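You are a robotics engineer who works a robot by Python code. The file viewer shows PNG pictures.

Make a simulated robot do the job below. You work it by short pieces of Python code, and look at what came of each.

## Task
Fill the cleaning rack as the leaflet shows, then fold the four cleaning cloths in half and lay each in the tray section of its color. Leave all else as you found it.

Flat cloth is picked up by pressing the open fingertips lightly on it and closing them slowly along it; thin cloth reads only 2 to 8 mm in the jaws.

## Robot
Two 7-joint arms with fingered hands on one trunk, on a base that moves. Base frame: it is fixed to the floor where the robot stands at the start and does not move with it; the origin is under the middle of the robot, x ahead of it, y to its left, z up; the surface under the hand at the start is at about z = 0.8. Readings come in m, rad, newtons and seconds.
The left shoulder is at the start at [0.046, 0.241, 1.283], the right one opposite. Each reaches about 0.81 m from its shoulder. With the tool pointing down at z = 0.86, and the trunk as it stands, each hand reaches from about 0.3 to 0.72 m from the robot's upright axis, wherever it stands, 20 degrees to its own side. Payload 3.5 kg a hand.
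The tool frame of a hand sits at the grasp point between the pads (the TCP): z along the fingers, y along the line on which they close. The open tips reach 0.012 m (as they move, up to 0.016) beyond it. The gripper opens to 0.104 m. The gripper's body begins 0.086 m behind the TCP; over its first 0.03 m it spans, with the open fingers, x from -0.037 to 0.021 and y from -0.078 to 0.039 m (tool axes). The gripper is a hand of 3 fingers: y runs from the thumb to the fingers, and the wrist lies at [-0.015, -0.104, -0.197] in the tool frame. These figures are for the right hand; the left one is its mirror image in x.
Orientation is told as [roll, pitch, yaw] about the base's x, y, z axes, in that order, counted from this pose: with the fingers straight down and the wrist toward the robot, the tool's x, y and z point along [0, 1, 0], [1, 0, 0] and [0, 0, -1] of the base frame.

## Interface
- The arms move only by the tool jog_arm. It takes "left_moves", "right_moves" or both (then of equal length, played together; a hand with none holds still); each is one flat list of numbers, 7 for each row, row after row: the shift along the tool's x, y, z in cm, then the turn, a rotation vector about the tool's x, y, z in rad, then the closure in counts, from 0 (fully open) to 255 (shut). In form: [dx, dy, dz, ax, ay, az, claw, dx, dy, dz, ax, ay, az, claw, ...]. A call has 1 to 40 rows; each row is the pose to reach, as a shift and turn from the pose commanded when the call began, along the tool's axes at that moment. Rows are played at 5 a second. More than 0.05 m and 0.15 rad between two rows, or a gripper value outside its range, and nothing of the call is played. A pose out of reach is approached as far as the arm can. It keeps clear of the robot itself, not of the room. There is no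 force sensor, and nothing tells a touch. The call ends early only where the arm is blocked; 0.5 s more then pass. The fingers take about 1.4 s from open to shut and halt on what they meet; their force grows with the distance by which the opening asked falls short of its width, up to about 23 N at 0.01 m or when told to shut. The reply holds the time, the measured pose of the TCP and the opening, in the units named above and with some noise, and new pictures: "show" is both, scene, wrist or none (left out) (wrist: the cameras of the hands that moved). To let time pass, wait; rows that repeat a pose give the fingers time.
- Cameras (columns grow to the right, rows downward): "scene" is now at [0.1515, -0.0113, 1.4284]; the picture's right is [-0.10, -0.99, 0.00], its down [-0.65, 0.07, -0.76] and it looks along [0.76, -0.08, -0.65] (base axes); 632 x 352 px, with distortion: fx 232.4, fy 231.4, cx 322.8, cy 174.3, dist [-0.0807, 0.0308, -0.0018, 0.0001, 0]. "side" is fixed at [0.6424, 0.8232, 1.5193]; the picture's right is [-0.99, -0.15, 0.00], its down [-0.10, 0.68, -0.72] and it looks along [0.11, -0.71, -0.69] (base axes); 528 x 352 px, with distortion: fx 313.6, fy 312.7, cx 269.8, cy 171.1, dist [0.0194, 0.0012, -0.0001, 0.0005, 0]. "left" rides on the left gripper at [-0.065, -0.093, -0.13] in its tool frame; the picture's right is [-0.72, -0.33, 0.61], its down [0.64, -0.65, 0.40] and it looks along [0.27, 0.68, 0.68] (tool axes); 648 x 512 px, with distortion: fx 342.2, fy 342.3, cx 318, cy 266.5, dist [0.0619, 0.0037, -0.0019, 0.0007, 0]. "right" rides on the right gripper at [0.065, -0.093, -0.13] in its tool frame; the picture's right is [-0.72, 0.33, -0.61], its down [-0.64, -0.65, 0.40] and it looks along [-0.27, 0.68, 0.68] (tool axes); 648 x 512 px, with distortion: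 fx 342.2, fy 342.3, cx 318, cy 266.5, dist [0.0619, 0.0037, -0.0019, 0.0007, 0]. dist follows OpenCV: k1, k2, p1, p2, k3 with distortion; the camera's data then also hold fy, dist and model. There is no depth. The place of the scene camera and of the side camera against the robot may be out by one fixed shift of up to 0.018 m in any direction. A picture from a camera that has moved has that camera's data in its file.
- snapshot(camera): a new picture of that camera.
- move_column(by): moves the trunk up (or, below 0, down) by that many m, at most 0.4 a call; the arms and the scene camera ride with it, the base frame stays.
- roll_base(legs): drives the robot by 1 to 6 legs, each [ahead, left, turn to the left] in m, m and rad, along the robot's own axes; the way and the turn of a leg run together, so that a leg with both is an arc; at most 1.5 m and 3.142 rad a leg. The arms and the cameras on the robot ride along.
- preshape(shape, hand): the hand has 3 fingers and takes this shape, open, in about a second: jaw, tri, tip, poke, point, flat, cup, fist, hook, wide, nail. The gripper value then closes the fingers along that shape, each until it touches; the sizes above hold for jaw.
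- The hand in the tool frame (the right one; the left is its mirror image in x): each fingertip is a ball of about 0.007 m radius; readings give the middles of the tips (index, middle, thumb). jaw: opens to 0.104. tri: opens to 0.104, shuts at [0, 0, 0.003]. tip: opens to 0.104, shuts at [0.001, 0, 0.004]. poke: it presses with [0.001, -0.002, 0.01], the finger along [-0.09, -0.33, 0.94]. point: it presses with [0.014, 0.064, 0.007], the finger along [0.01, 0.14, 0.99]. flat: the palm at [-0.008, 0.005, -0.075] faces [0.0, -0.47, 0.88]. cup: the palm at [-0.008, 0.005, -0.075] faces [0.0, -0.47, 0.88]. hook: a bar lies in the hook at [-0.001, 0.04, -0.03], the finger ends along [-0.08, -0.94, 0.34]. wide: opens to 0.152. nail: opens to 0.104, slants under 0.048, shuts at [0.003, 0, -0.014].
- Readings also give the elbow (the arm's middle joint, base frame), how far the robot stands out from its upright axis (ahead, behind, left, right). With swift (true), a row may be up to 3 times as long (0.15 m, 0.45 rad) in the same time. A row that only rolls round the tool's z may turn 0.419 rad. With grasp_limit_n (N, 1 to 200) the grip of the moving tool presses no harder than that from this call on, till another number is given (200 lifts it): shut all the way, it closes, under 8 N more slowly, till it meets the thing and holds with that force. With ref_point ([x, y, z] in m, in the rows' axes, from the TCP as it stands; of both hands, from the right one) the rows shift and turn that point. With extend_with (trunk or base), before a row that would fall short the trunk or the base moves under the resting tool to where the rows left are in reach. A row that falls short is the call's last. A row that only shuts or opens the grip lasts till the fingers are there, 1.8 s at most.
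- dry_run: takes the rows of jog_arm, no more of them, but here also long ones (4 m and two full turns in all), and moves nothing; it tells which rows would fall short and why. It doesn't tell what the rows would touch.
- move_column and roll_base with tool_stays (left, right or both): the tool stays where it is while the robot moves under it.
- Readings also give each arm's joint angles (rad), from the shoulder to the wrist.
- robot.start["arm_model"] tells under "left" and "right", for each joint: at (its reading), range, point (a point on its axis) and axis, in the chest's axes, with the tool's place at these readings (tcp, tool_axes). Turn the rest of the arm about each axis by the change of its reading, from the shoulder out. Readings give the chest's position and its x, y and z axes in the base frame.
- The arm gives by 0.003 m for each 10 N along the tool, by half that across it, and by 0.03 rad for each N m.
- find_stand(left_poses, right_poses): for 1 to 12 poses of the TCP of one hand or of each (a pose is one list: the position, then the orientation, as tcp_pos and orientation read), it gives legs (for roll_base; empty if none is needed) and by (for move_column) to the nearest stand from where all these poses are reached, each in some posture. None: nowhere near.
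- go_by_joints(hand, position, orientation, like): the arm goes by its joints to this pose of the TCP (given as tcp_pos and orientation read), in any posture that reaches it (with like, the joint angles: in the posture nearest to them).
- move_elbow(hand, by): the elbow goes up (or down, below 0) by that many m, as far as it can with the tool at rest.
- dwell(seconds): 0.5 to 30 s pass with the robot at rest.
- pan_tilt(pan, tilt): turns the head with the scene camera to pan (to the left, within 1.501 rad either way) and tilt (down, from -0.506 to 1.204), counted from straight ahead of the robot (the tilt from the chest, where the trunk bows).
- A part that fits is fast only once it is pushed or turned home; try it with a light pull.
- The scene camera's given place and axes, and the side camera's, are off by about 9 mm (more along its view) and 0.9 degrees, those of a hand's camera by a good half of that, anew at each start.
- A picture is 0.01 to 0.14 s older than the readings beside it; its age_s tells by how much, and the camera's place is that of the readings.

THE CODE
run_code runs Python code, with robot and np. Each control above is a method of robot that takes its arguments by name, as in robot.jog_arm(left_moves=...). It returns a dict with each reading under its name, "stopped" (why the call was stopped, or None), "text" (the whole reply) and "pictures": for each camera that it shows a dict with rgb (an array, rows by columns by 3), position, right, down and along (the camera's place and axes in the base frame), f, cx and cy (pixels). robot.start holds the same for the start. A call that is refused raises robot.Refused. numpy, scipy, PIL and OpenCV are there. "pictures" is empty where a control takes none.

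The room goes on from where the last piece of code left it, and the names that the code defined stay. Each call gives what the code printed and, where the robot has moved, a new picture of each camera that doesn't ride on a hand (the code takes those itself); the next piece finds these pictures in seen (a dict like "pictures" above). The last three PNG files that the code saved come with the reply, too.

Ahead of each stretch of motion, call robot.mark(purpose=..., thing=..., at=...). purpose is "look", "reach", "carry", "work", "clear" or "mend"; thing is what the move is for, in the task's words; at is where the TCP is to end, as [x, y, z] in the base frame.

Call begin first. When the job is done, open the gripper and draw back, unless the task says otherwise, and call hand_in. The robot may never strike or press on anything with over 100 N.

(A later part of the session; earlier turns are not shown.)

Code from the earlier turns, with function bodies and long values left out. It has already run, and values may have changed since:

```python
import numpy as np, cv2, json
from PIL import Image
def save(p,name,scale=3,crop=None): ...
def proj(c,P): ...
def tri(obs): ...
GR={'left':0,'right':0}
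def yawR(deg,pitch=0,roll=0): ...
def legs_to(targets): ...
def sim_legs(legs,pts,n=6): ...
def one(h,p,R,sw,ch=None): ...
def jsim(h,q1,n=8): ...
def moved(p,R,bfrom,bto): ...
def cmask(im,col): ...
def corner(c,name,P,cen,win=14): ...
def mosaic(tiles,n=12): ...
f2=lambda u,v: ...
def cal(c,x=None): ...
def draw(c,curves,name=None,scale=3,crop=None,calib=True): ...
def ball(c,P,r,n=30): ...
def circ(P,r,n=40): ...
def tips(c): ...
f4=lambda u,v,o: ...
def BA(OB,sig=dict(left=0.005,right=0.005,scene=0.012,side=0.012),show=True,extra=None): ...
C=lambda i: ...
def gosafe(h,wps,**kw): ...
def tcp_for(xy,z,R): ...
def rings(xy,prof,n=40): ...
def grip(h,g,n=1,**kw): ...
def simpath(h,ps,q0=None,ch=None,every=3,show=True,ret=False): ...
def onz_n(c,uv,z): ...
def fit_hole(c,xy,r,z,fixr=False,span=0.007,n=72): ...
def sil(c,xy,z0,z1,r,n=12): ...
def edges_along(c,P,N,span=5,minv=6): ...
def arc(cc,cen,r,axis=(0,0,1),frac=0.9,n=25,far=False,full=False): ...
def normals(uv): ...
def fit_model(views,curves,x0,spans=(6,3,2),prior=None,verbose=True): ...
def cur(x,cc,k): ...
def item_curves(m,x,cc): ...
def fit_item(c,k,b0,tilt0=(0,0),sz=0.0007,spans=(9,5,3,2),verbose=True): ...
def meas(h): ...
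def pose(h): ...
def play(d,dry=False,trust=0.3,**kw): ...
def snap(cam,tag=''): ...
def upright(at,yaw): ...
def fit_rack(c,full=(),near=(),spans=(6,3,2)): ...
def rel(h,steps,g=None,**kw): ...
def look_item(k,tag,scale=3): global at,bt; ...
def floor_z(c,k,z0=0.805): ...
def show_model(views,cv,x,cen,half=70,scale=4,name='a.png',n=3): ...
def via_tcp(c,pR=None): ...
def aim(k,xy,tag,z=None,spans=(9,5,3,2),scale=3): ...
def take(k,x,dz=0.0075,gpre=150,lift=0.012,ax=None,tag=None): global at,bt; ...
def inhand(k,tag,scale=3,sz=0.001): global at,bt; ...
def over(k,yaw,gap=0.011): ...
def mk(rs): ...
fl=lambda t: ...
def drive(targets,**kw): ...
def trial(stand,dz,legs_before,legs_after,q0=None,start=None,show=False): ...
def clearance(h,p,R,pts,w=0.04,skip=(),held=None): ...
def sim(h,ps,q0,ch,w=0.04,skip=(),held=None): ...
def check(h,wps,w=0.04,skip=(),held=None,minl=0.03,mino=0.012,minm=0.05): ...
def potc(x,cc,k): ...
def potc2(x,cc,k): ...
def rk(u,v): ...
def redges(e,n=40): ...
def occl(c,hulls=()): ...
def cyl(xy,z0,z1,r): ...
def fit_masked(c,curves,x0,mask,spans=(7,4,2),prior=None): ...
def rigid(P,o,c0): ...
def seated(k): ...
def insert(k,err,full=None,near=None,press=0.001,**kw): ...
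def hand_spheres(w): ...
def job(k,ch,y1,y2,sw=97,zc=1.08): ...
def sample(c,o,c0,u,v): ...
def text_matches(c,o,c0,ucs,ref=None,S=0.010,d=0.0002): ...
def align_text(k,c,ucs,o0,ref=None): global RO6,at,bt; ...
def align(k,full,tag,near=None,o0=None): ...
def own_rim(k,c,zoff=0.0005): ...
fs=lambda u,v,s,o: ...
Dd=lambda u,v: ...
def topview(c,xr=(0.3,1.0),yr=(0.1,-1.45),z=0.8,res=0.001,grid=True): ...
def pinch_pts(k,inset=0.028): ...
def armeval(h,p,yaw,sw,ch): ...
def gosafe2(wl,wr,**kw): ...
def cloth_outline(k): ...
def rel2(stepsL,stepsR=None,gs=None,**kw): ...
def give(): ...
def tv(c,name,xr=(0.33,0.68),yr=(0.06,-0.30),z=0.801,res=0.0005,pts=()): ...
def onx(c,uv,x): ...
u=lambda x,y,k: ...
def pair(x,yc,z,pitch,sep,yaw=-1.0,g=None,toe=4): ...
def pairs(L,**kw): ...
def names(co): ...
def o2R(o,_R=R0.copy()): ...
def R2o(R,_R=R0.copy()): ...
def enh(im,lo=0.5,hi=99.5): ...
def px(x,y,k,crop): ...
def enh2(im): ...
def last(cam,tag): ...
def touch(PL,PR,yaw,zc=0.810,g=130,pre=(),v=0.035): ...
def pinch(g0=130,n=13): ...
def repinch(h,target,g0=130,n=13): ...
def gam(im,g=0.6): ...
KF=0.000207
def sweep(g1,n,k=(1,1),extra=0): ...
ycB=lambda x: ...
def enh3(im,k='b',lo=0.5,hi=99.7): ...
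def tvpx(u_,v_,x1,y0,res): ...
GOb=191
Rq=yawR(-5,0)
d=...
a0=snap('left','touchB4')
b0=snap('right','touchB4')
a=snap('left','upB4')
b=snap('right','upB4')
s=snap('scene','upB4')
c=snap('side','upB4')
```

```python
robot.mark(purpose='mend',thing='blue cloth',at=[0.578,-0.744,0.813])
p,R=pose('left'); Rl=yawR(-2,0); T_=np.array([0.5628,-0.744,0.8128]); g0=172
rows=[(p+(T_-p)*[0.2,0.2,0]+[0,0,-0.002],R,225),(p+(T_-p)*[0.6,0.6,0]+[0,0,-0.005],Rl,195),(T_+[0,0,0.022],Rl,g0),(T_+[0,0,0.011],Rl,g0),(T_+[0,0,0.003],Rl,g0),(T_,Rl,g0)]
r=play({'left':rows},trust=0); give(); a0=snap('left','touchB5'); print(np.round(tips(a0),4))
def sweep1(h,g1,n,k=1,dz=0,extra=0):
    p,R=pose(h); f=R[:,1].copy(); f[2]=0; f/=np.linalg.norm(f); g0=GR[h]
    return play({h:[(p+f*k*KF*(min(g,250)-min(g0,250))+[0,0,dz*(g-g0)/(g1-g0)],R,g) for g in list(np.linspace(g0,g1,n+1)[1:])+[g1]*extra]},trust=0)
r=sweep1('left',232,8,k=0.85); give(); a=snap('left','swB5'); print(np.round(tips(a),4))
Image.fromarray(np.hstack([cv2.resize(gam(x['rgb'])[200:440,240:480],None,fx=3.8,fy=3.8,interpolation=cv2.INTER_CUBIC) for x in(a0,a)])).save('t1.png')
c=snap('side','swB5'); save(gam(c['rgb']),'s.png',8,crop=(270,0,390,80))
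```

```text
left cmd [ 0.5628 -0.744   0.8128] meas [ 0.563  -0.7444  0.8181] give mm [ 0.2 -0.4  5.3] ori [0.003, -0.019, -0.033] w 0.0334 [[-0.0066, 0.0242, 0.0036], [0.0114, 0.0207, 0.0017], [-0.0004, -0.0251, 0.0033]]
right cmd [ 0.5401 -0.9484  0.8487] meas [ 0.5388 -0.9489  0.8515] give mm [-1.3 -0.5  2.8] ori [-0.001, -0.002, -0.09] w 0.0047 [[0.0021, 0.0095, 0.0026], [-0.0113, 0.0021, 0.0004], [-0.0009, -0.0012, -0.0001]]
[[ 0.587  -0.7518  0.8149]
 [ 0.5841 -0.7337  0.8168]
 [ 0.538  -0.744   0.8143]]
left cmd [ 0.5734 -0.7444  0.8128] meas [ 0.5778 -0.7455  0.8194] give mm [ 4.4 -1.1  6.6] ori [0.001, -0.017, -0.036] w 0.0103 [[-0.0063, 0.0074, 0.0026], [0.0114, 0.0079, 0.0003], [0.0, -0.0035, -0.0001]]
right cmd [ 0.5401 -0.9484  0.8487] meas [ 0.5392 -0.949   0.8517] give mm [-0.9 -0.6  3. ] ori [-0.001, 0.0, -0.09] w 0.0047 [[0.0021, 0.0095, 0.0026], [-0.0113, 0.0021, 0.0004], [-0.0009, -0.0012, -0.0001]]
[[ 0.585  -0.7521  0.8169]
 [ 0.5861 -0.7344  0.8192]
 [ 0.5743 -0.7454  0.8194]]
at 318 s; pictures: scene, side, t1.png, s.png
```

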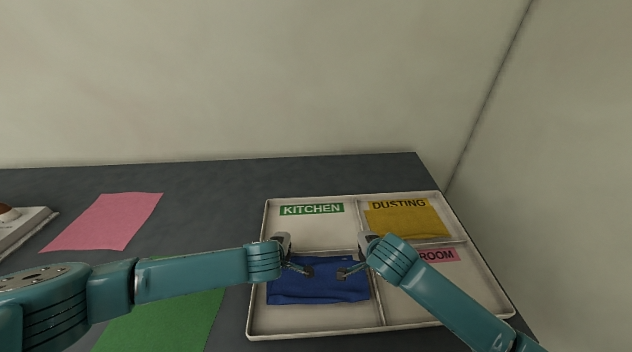

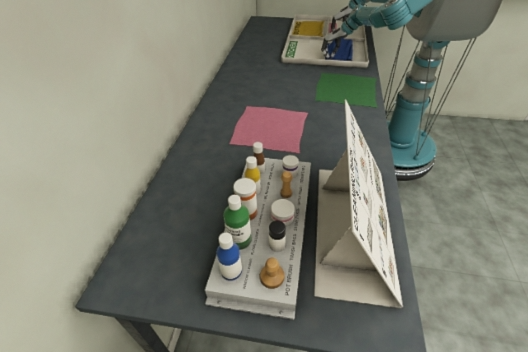

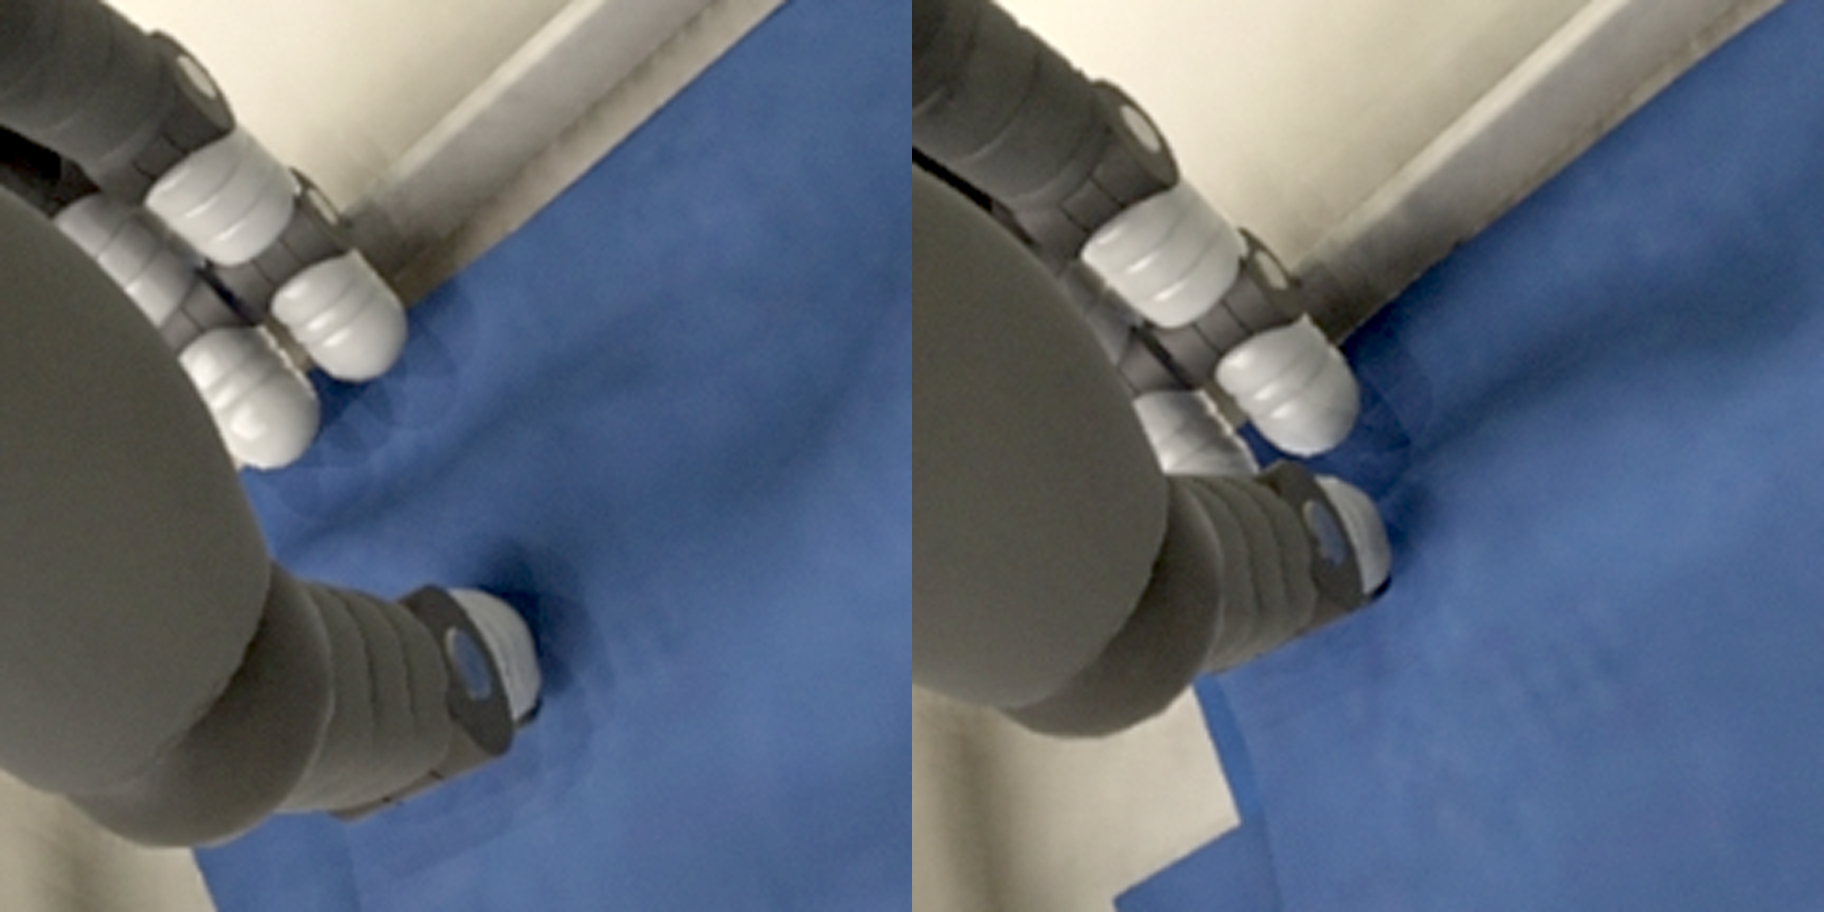

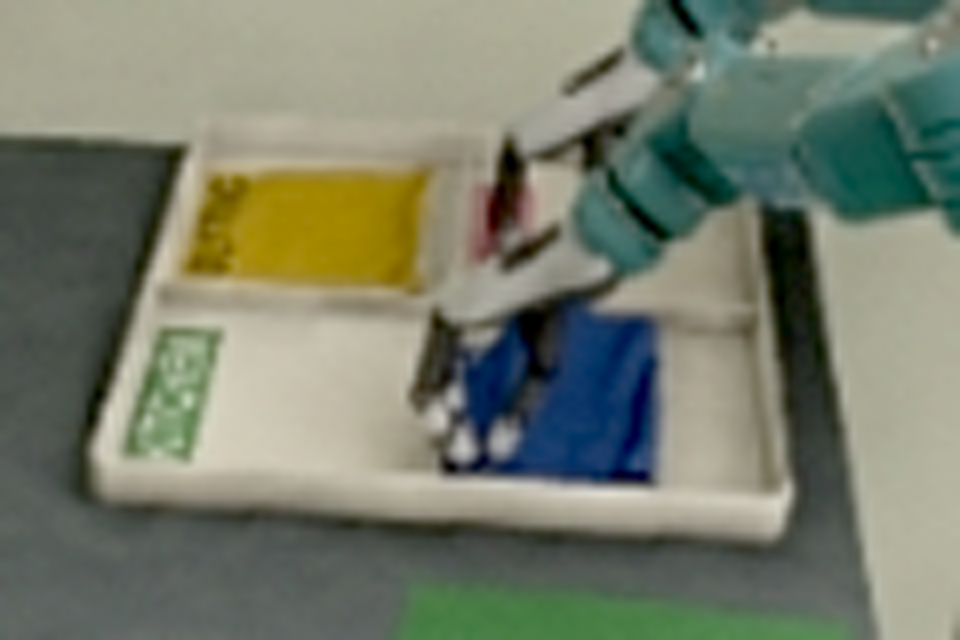

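```python
robot.mark(purpose='mend',thing='blue cloth',at=[0.495,-0.74,0.815])
pl,Rl=pose('left'); pr,Rr=pose('right')
rl=[([0.568,-0.744,0.824],225),([0.558,-0.743,0.834],205),([0.54,-0.741,0.834],185),([0.527,-0.74,0.826],180),([0.524,-0.74,0.818],180),([0.524,-0.74,0.815],180)]+[([0.524-0.03*(i+1)/5,-0.74,0.815],180) for i in range(5)]+[([0.496,-0.74,0.823],180),([0.505,-0.74,0.836],172),([0.522,-0.738,0.841],165),([0.531,-0.737,0.841],165)]
rr=[pr]*6+[pr+[-0.018*(i+1)/5,0,0] for i in range(5)]; rr+=[rr[-1]]*4
r=play({'left':[(np.array(p_),Rl,g_) for p_,g_ in rl],'right':[(p_,Rr,255) for p_ in rr]},trust=0); give()
a=snap('left','drB');b=snap('right','drB');s=snap('scene','drB')
Image.fromarray(np.hstack([gam(a['rgb']),gam(b['rgb'])])).save('lr.png')
Image.fromarray(np.hstack([gam(tv(a,None,xr=(0.46,0.62),yr=(-0.66,-0.82),z=0.807,res=0.0002,pts=tips(a))),gam(tv(s,None,xr=(0.42,0.62),yr=(-0.66,-0.98),z=0.807,res=0.00025)[:800,:1100])])).save('t1.png')
```

```text
left cmd [ 0.531 -0.737  0.841] meas [ 0.5323 -0.7357  0.8415] give mm [1.3 1.3 0.5] ori [0.002, 0.003, -0.034] w 0.0356 [[-0.0052, 0.0244, 0.0035], [0.0108, 0.0249, 0.0036], [-0.0007, -0.0263, 0.0029]]
right cmd [ 0.5221 -0.9484  0.8487] meas [ 0.5219 -0.9478  0.8494] give mm [-0.2  0.6  0.7] ori [-0.001, 0.0, -0.09] w 0.0047 [[0.0021, 0.0095, 0.0026], [-0.0113, 0.0021, 0.0004], [-0.0009, -0.0012, -0.0001]]
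at 321 s; pictures: scene, side, lr.png, t1.png
```

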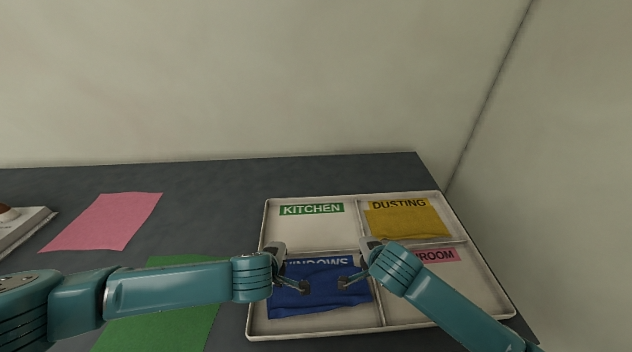

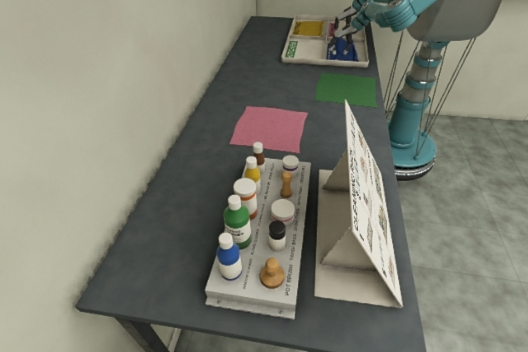

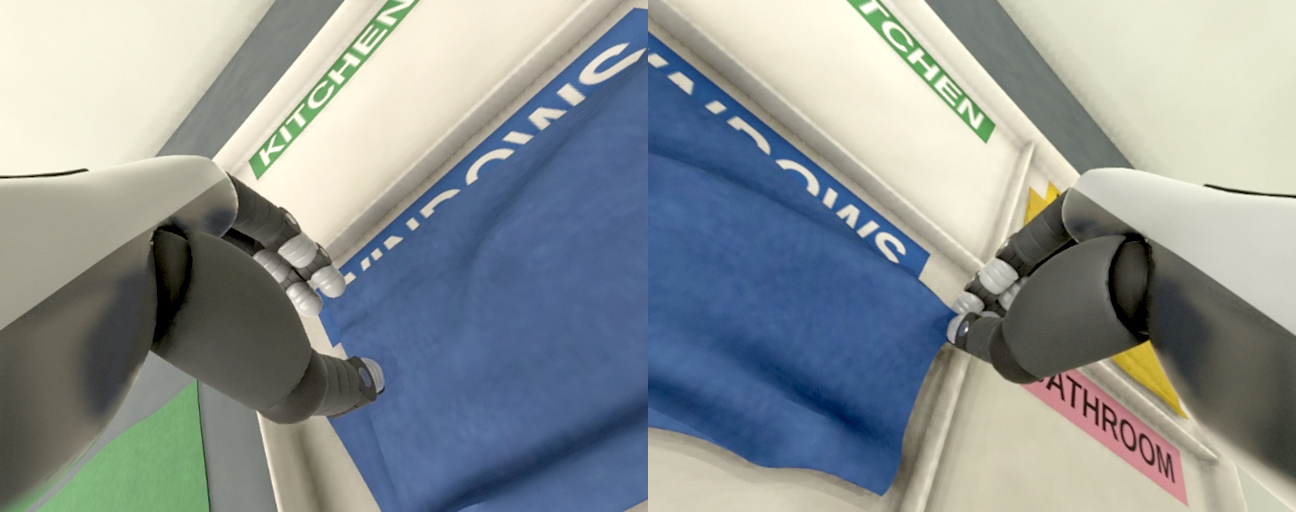

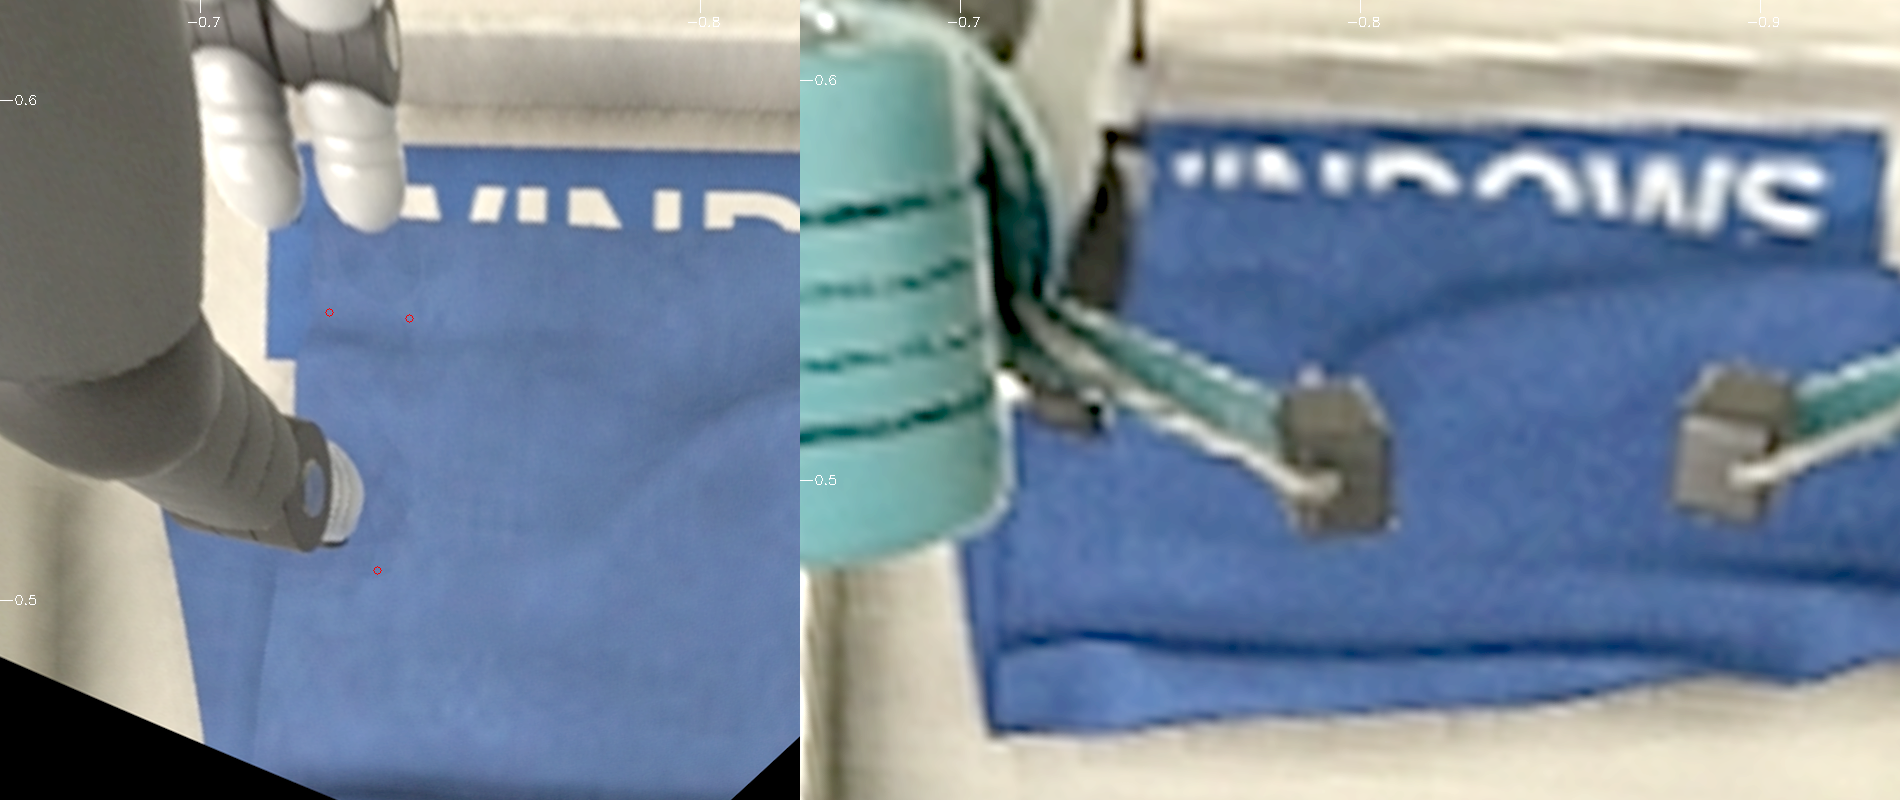

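```python
robot.mark(purpose='mend',thing='blue cloth',at=[0.556,-0.745,0.8135])
p,R=pose('left'); T_=np.array([0.5422,-0.745,0.8137]); g0=150
rows=[(p+(T_-p)*[0.6,0.6,0.25],R,g0),(T_+[0,0,0.011],R,g0),(T_+[0,0,0.003],R,g0),(T_,R,g0)]
r=play({'left':rows},trust=0); give(); a0=snap('left','touchB6'); print(np.round(tips(a0),4))
r=sweep1('left',226,9,k=0.7); give(); a=snap('left','swB6'); print(np.round(tips(a),4))
Image.fromarray(np.hstack([cv2.resize(gam(x['rgb'])[200:440,240:480],None,fx=3.8,fy=3.8,interpolation=cv2.INTER_CUBIC) for x in(a0,a)])).save('t1.png')
c=snap('side','swB6'); save(gam(c['rgb']),'s.png',8,crop=(270,0,390,80))
```

```text
left cmd [ 0.5422 -0.745   0.8137] meas [ 0.5429 -0.746   0.8166] give mm [ 0.7 -1.   2.9] ori [0.0, 0.002, -0.039] w 0.0419 [[-0.0057, 0.0284, 0.004], [0.0106, 0.0299, 0.0042], [0.0006, -0.0296, 0.0034]]
right cmd [ 0.5221 -0.9484  0.8487] meas [ 0.5217 -0.9477  0.8495] give mm [-0.4  0.7  0.8] ori [-0.001, 0.0, -0.09] w 0.0047 [[0.0021, 0.0095, 0.0026], [-0.0113, 0.0021, 0.0004], [-0.0009, -0.0012, -0.0001]]
[[ 0.571  -0.7528  0.8125]
 [ 0.5732 -0.7366  0.8123]
 [ 0.5133 -0.7442  0.8133]]
left cmd [ 0.5532 -0.7454  0.8137] meas [ 0.5536 -0.7449  0.8151] give mm [0.4 0.5 1.4] ori [-0.001, -0.002, -0.039] w 0.012 [[-0.0057, 0.0086, 0.0028], [0.0107, 0.0101, 0.0022], [-0.0012, -0.0058, 0.0013]]
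right cmd [ 0.5221 -0.9484  0.8487] meas [ 0.5217 -0.9477  0.8494] give mm [-0.4  0.7  0.7] ori [-0.001, 0.0, -0.09] w 0.0047 [[0.0021, 0.0095, 0.0026], [-0.0113, 0.0021, 0.0004], [-0.0009, -0.0012, -0.0001]]
[[ 0.562  -0.7509  0.8123]
 [ 0.5641 -0.7346  0.8129]
 [ 0.5478 -0.7459  0.8138]]
at 325 s; pictures: scene, side, t1.png, s.png
```

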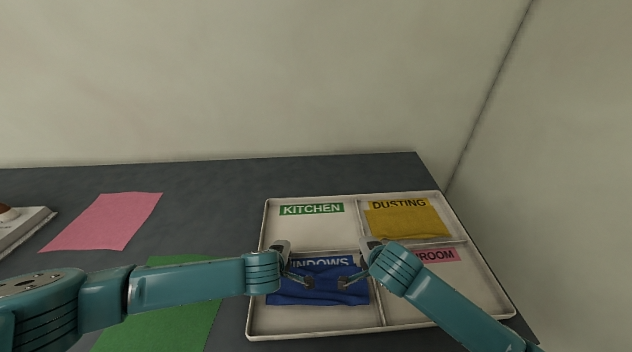

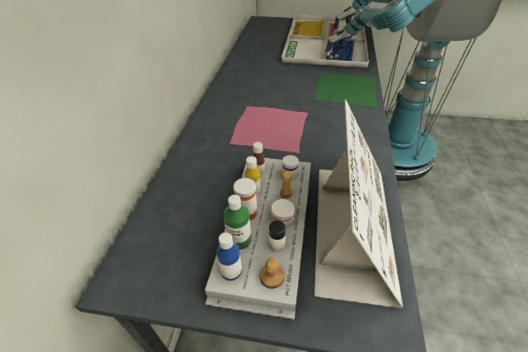

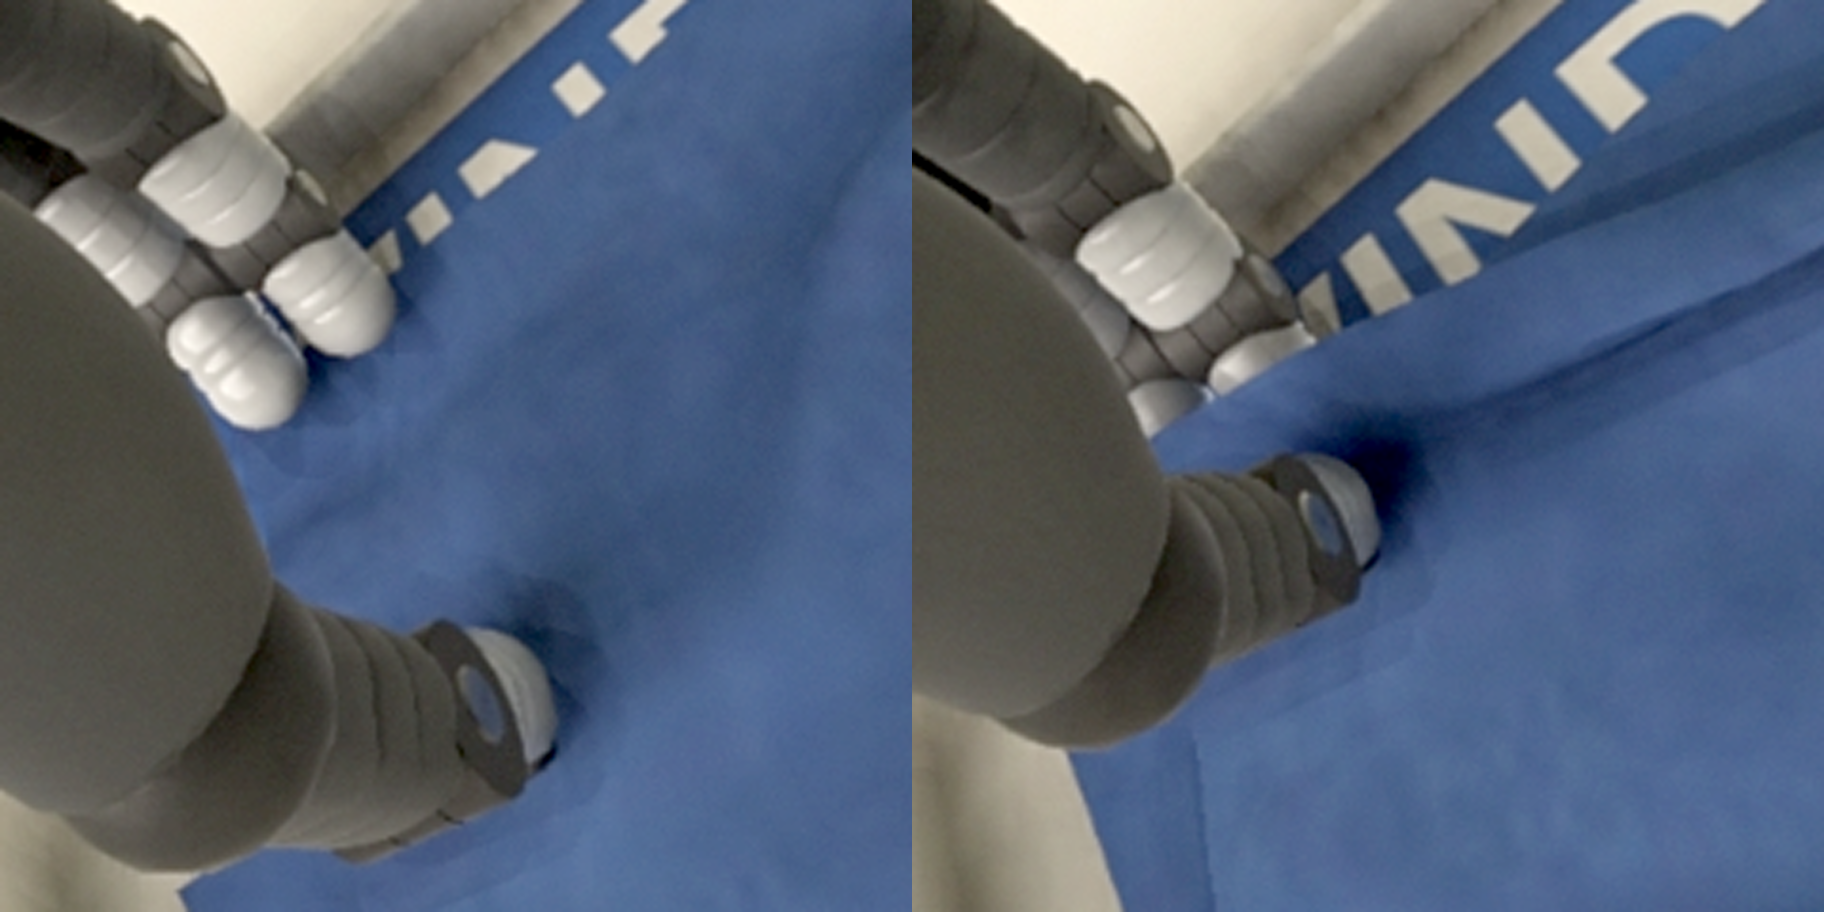

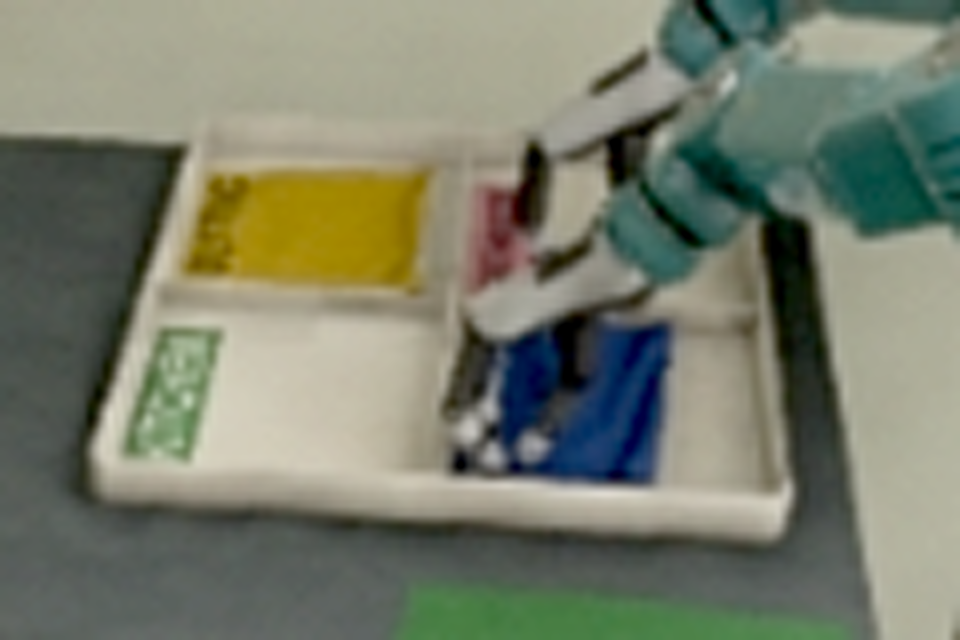

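```python
r=sweep1('left',255,3,k=0,extra=1); give(); a0=snap('left','shutB6')
robot.mark(purpose='mend',thing='blue cloth',at=[0.535,-0.835,0.90])
pl,Rl=pose('left'); pr,Rr=pose('right'); print(np.linalg.norm(pl-pr))
wl=[(pl+[-0.004,0,0.036],None,None),(np.array([0.535,-0.738,0.895]),yawR(-3,-3),None)]; wr=[(pr+[0.002,0.001,0.008],None,None),(np.array([0.525,-0.941,0.895]),yawR(-3,-3),None)]
r=gosafe2(wl,wr,v=0.015,blend=0.01); give()
a=snap('left','upB6');b=snap('right','upB6');s=snap('scene','upB6');c=snap('side','upB6')
Image.fromarray(np.hstack([gam(a['rgb']),gam(b['rgb'])])).save('lr.png')
save(gam(a0['rgb']),'t1.png',3.8,crop=(240,200,480,440))
save(gam(c['rgb']),'s.png',8,crop=(270,0,390,80))
```

```text
left cmd [ 0.5532 -0.7454  0.8137] meas [ 0.5541 -0.7454  0.8151] give mm [ 0.9 -0.   1.4] ori [0.002, 0.0, -0.038] w 0.0072 [[-0.0074, 0.008, 0.003], [0.0114, 0.0074, 0.0017], [-0.0005, -0.0052, 0.0009]]
right cmd [ 0.5221 -0.9484  0.8487] meas [ 0.5217 -0.9477  0.8494] give mm [-0.4  0.7  0.7] ori [-0.001, 0.0, -0.09] w 0.0047 [[0.0021, 0.0095, 0.0026], [-0.0113, 0.0021, 0.0004], [-0.0009, -0.0012, -0.0001]]
0.20837506058477961
left cmd [ 0.5348 -0.7381  0.895 ] meas [ 0.5344 -0.7385  0.8951] give mm [-0.4 -0.4  0.1] ori [0.004, -0.053, -0.052] w 0.0044 [[-0.0087, 0.0066, 0.0025], [0.01, 0.0062, 0.0014], [-0.0004, -0.0041, 0.0015]]
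right cmd [ 0.5246 -0.9412  0.8952] meas [ 0.5236 -0.9418  0.8957] give mm [-1.  -0.6  0.5] ori [-0.002, -0.045, -0.053] w 0.0046 [[0.0021, 0.0095, 0.0026], [-0.0113, 0.0021, 0.0004], [-0.0009, -0.0012, -0.0001]]
at 329 s; pictures: scene, side, lr.png, t1.png, s.png
```

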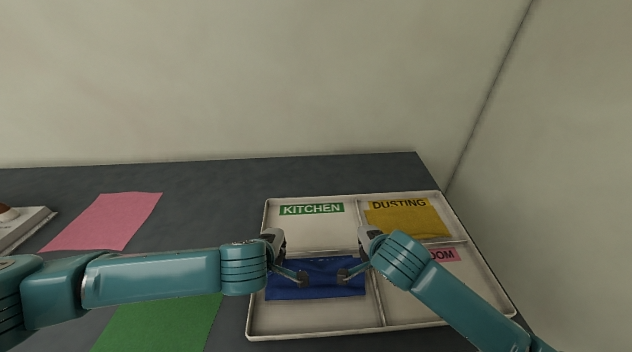

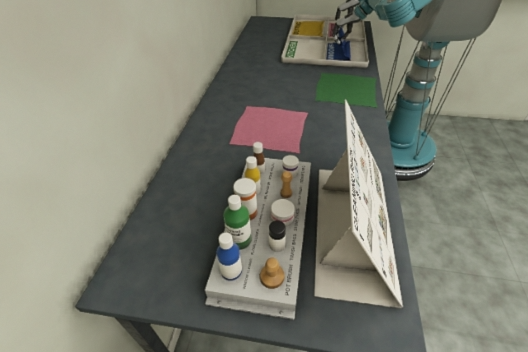

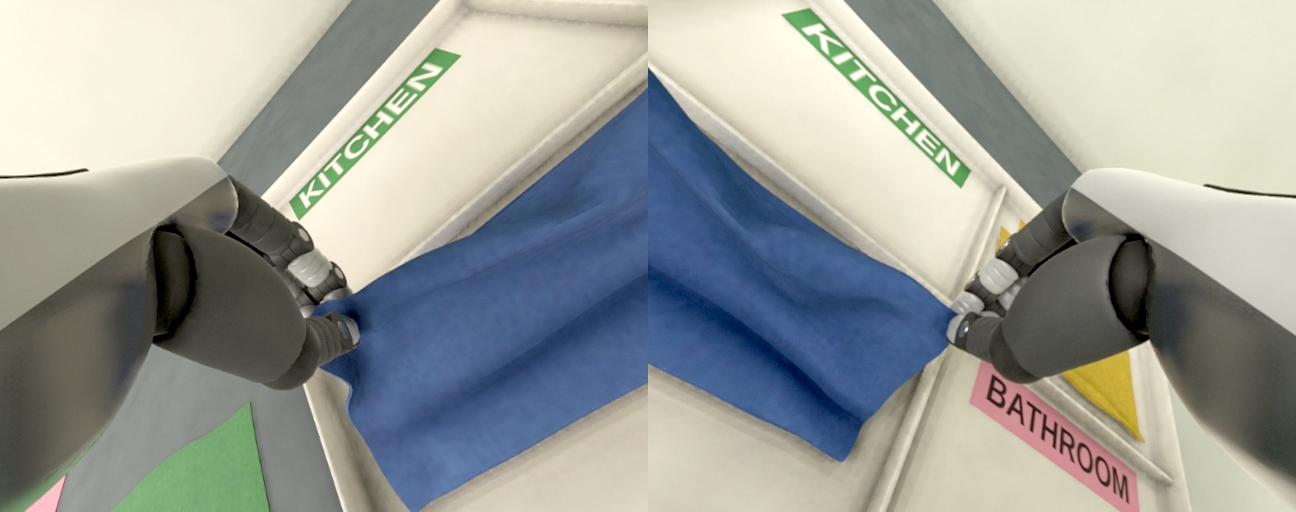

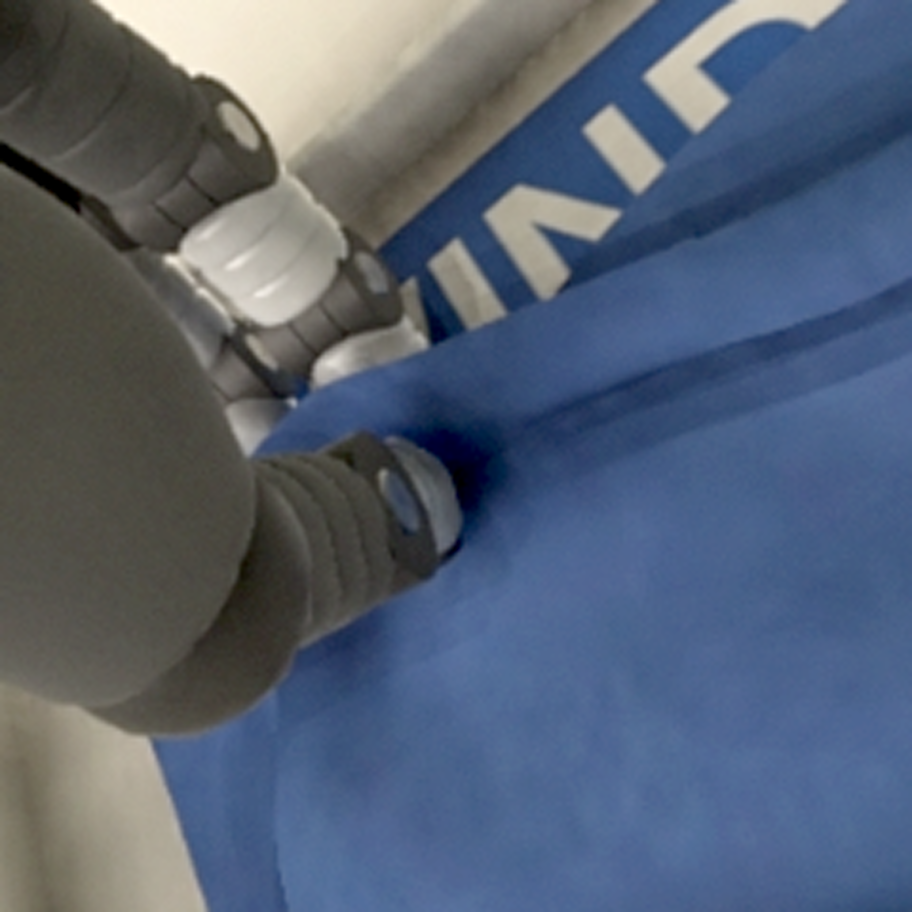

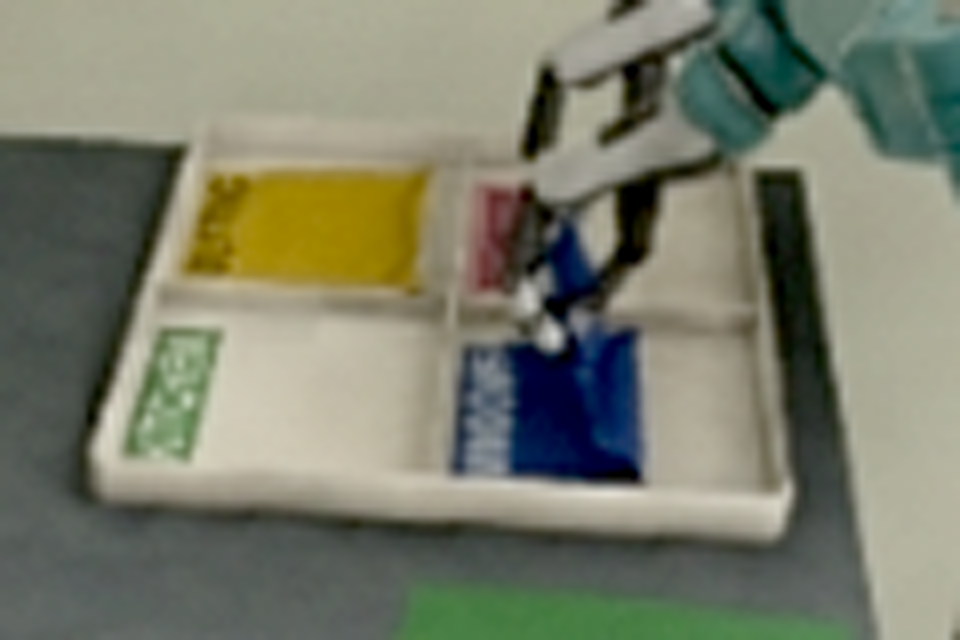

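```python
SEP=0.209
def pr2(x,z,pitch,dl=(0,0,0),yc=-0.829,yaw=-1.0,toe=2,sep=None,g=None):
    l,r_=pair(x,yc-0.0175*(x-0.5),z,pitch,sep or SEP,yaw=yaw,toe=toe,g=g); return (l[0]+np.array(dl),l[1],g),r_
W=[pr2(0.545,0.96,-8,(0,0,-0.006)),pr2(0.595,1.045,-12,(0,0,-0.012))]
robot.mark(purpose='mend',thing='blue cloth',at=[0.595,-0.83,1.04])
r=gosafe2([w[0] for w in W],[w[1] for w in W],v=0.022,blend=0.03); give()
a=snap('left','hangB');b=snap('right','hangB');s=snap('scene','hangB');c=snap('side','hangB')
Image.fromarray(np.hstack([gam(a['rgb']),gam(b['rgb'])])).save('lr.png')
save(gam(c['rgb']),'s.png',8,crop=(270,0,390,80)); save(gam(s['rgb']),'sc.png',6,crop=(220,150,410,310))
```

```text
left cmd [ 0.5969 -0.7261  1.0332] meas [ 0.5971 -0.7259  1.0335] give mm [0.2 0.2 0.4] ori [-0.001, -0.209, -0.056] w 0.0044 [[-0.0087, 0.0066, 0.0025], [0.01, 0.0062, 0.0014], [-0.0004, -0.0041, 0.0015]]
right cmd [ 0.5934 -0.9353  1.0452] meas [ 0.5939 -0.9356  1.0457] give mm [ 0.5 -0.3  0.5] ori [0.002, -0.212, 0.019] w 0.0046 [[0.0021, 0.0095, 0.0026], [-0.0113, 0.0021, 0.0004], [-0.0009, -0.0012, -0.0001]]
at 332 s; pictures: scene, side, lr.png, s.png, sc.png
```

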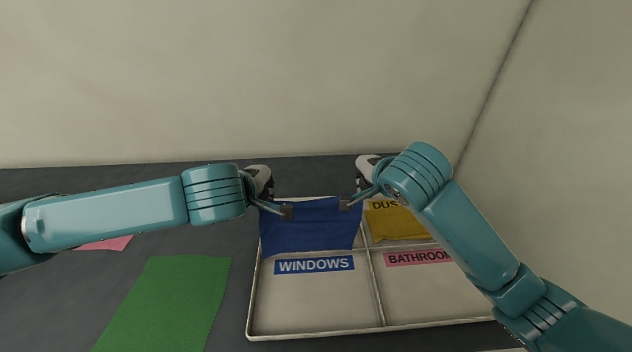

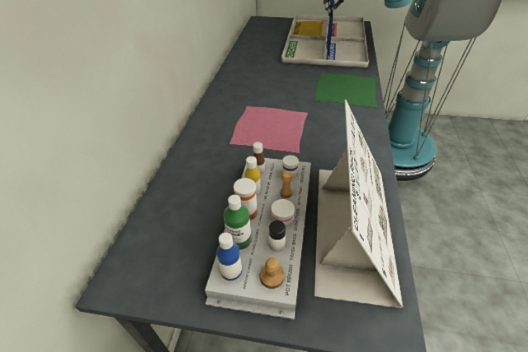

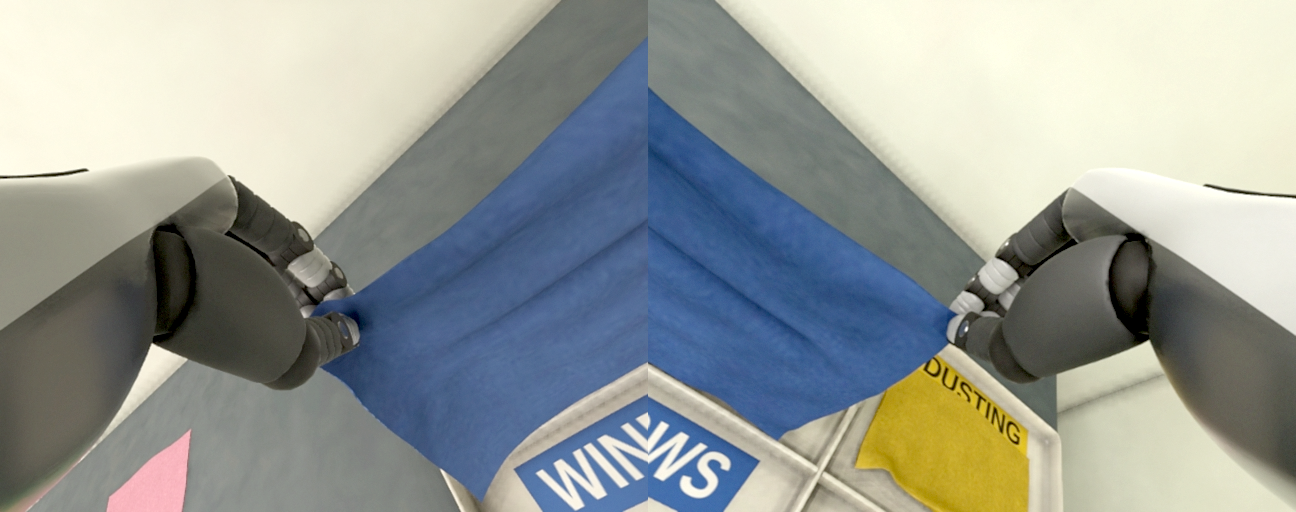

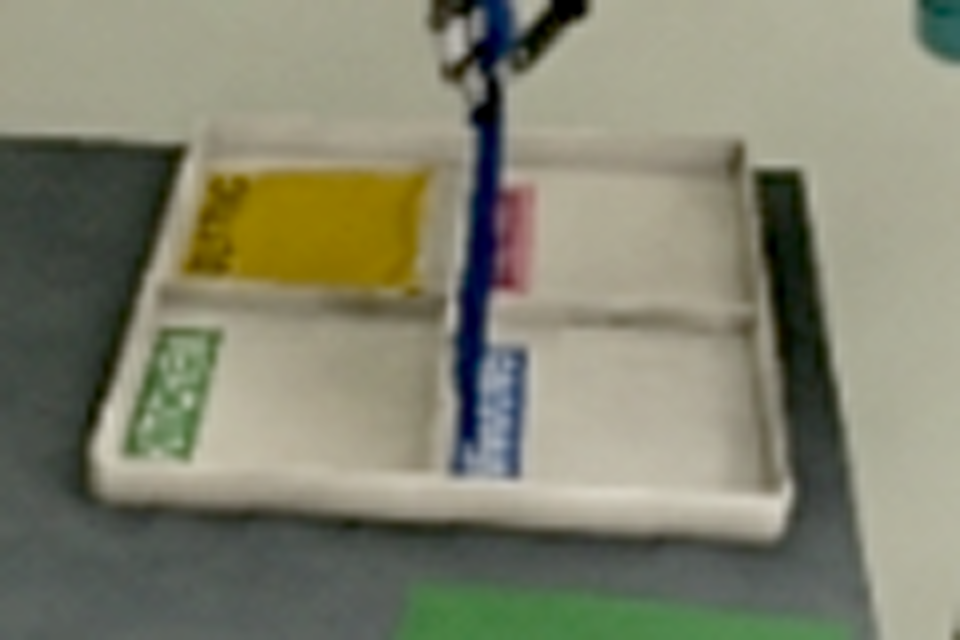

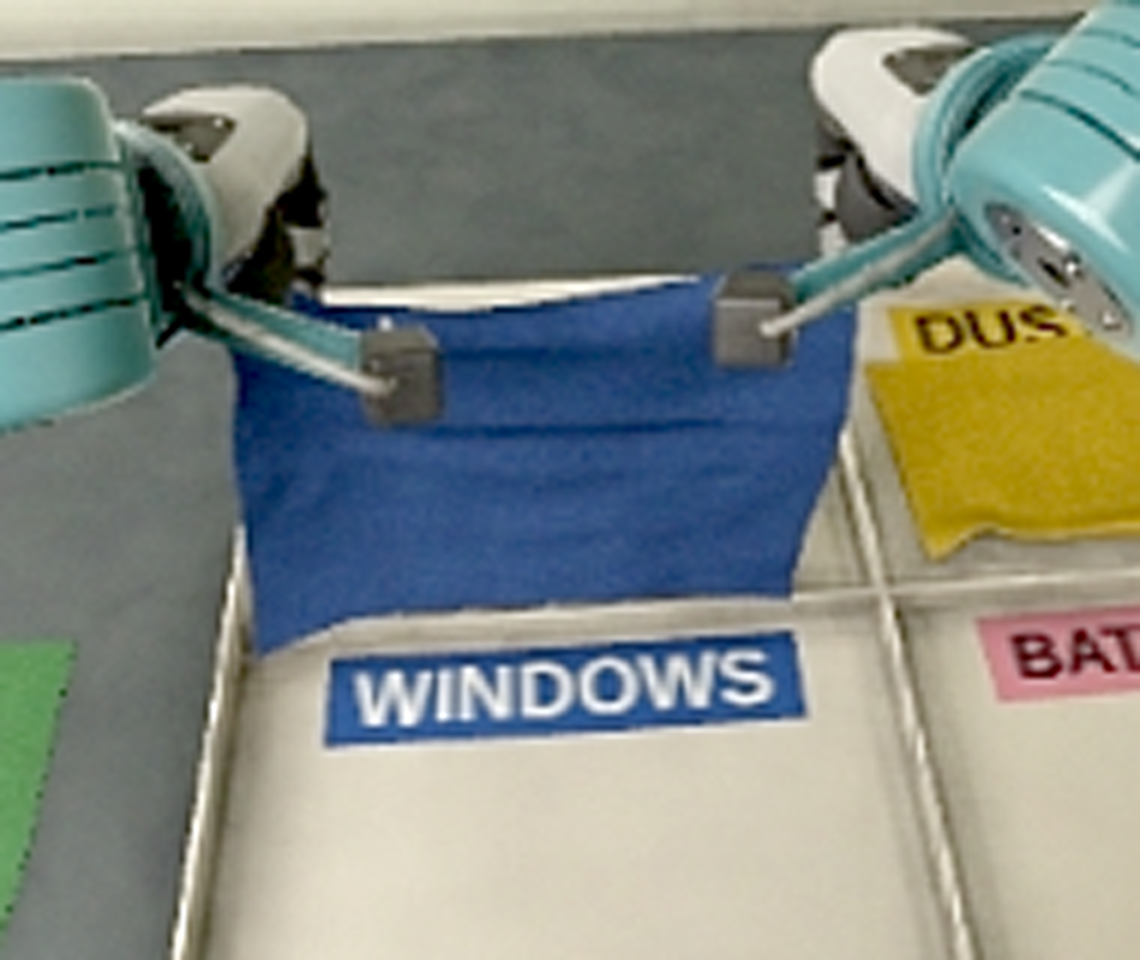

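```python
A_,B_,S_=cal(a),cal(b),cal(s)
pl_,pr_=px(257,657,6,(220,150)),px(794,598,6,(220,150))
print(tri([(A_,(484,500)),(S_,pl_)]),tri([(B_,(130,440)),(S_,pr_)]))
for xx in(0.57,0.58,0.59,0.60): print(xx,onx(S_,pl_,xx).round(4),onx(A_,(484,500),xx).round(4),onx(S_,pr_,xx).round(4),onx(B_,(130,440),xx).round(4),onx(S_,px(520,607,6,(220,150)),xx).round(4))
print('side edges',onx(S_,px(232,440,6,(220,150)),0.597).round(4),onx(S_,px(235,350,6,(220,150)),0.597).round(4),onx(S_,px(858,320,6,(220,150)),0.595).round(4),onx(S_,px(843,430,6,(220,150)),0.595).round(4))
C_=cal(c); print('side cam', proj(C_,np.array([[0.597,-0.726,1.03],[0.597,-0.70,0.83],[0.58,-0.70,0.83],[0.594,-0.93,0.83]])))
```

```text
(array([ 0.5807, -0.6848,  0.8301]), [np.float64(0.000840109693904802), np.float64(0.0008401096939046843)]) (array([ 0.6112, -0.9369,  0.797 ]), [np.float64(0.00018711851564007188), np.float64(0.0001871185156399271)])
0.57 [ 0.57   -0.6885  0.8488] [ 0.57   -0.6955  0.864 ] [ 0.57   -0.9244  0.865 ] [ 0.57   -0.9181  0.9054] [ 0.57   -0.8051  0.8749]
0.58 [ 0.58   -0.6844  0.8318] [ 0.58   -0.6861  0.8317] [ 0.58   -0.9275  0.8485] [ 0.58   -0.9226  0.8791] [ 0.58   -0.8046  0.8587]
0.59 [ 0.59   -0.6802  0.8148] [ 0.59   -0.6768  0.7995] [ 0.59   -0.9306  0.832 ] [ 0.59   -0.9271  0.8528] [ 0.59   -0.804   0.8425]
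0.6 [ 0.6    -0.6761  0.7978] [ 0.6    -0.6674  0.7673] [ 0.6    -0.9336  0.8155] [ 0.6    -0.9317  0.8265] [ 0.6    -0.8034  0.8263]
side edges [ 0.597  -0.697   0.9667] [ 0.597  -0.708   1.0191] [ 0.595  -0.9414  1.0157] [ 0.595  -0.9425  0.9491]
side cam [[331.6531  10.662 ]
 [326.195   56.3415]
 [329.6962  56.526 ]
 [327.6928  37.9025]]
at 332 s; pictures: none, as the robot has not moved
```

```python
DL=(0,0,-0.023)
W=[pr2(x,z,p,DL) for x,z,p in((0.635,1.05,-12),(0.637,1.030,-12),(0.60,1.024,-12),(0.545,1.005,-12),(0.50,0.975,-12),(0.427,0.90,-10))]
robot.mark(purpose='mend',thing='blue cloth',at=[0.427,-0.828,0.89])
r=gosafe2([w[0] for w in W],[w[1] for w in W],v=0.018,blend=0.012); give()
a=snap('left','revB');b=snap('right','revB');s=snap('scene','revB');c=snap('side','revB')
Image.fromarray(np.hstack([gam(a['rgb']),gam(b['rgb'])])).save('lr.png')
save(gam(c['rgb']),'s.png',8,crop=(270,0,390,80))
ims=[gam(tv(x,None,xr=(0.38,0.63),yr=(-0.65,-0.99),z=0.806,res=0.0006)) for x in (s,a,b)]
Image.fromarray(np.hstack(ims)).save('t1.png')
```

```text
left cmd [ 0.4287 -0.7228  0.8768] meas [ 0.4283 -0.7218  0.8763] give mm [-0.4  1.  -0.5] ori [0.002, -0.175, -0.056] w 0.0044 [[-0.0087, 0.0066, 0.0025], [0.01, 0.0062, 0.0014], [-0.0004, -0.0041, 0.0015]]
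right cmd [ 0.4251 -0.9323  0.9003] meas [ 0.4248 -0.9324  0.9009] give mm [-0.3 -0.1  0.6] ori [0.005, -0.18, 0.019] w 0.0046 [[0.0021, 0.0095, 0.0026], [-0.0113, 0.0021, 0.0004], [-0.0009, -0.0012, -0.0001]]
at 338 s; pictures: scene, side, lr.png, s.png, t1.png
```

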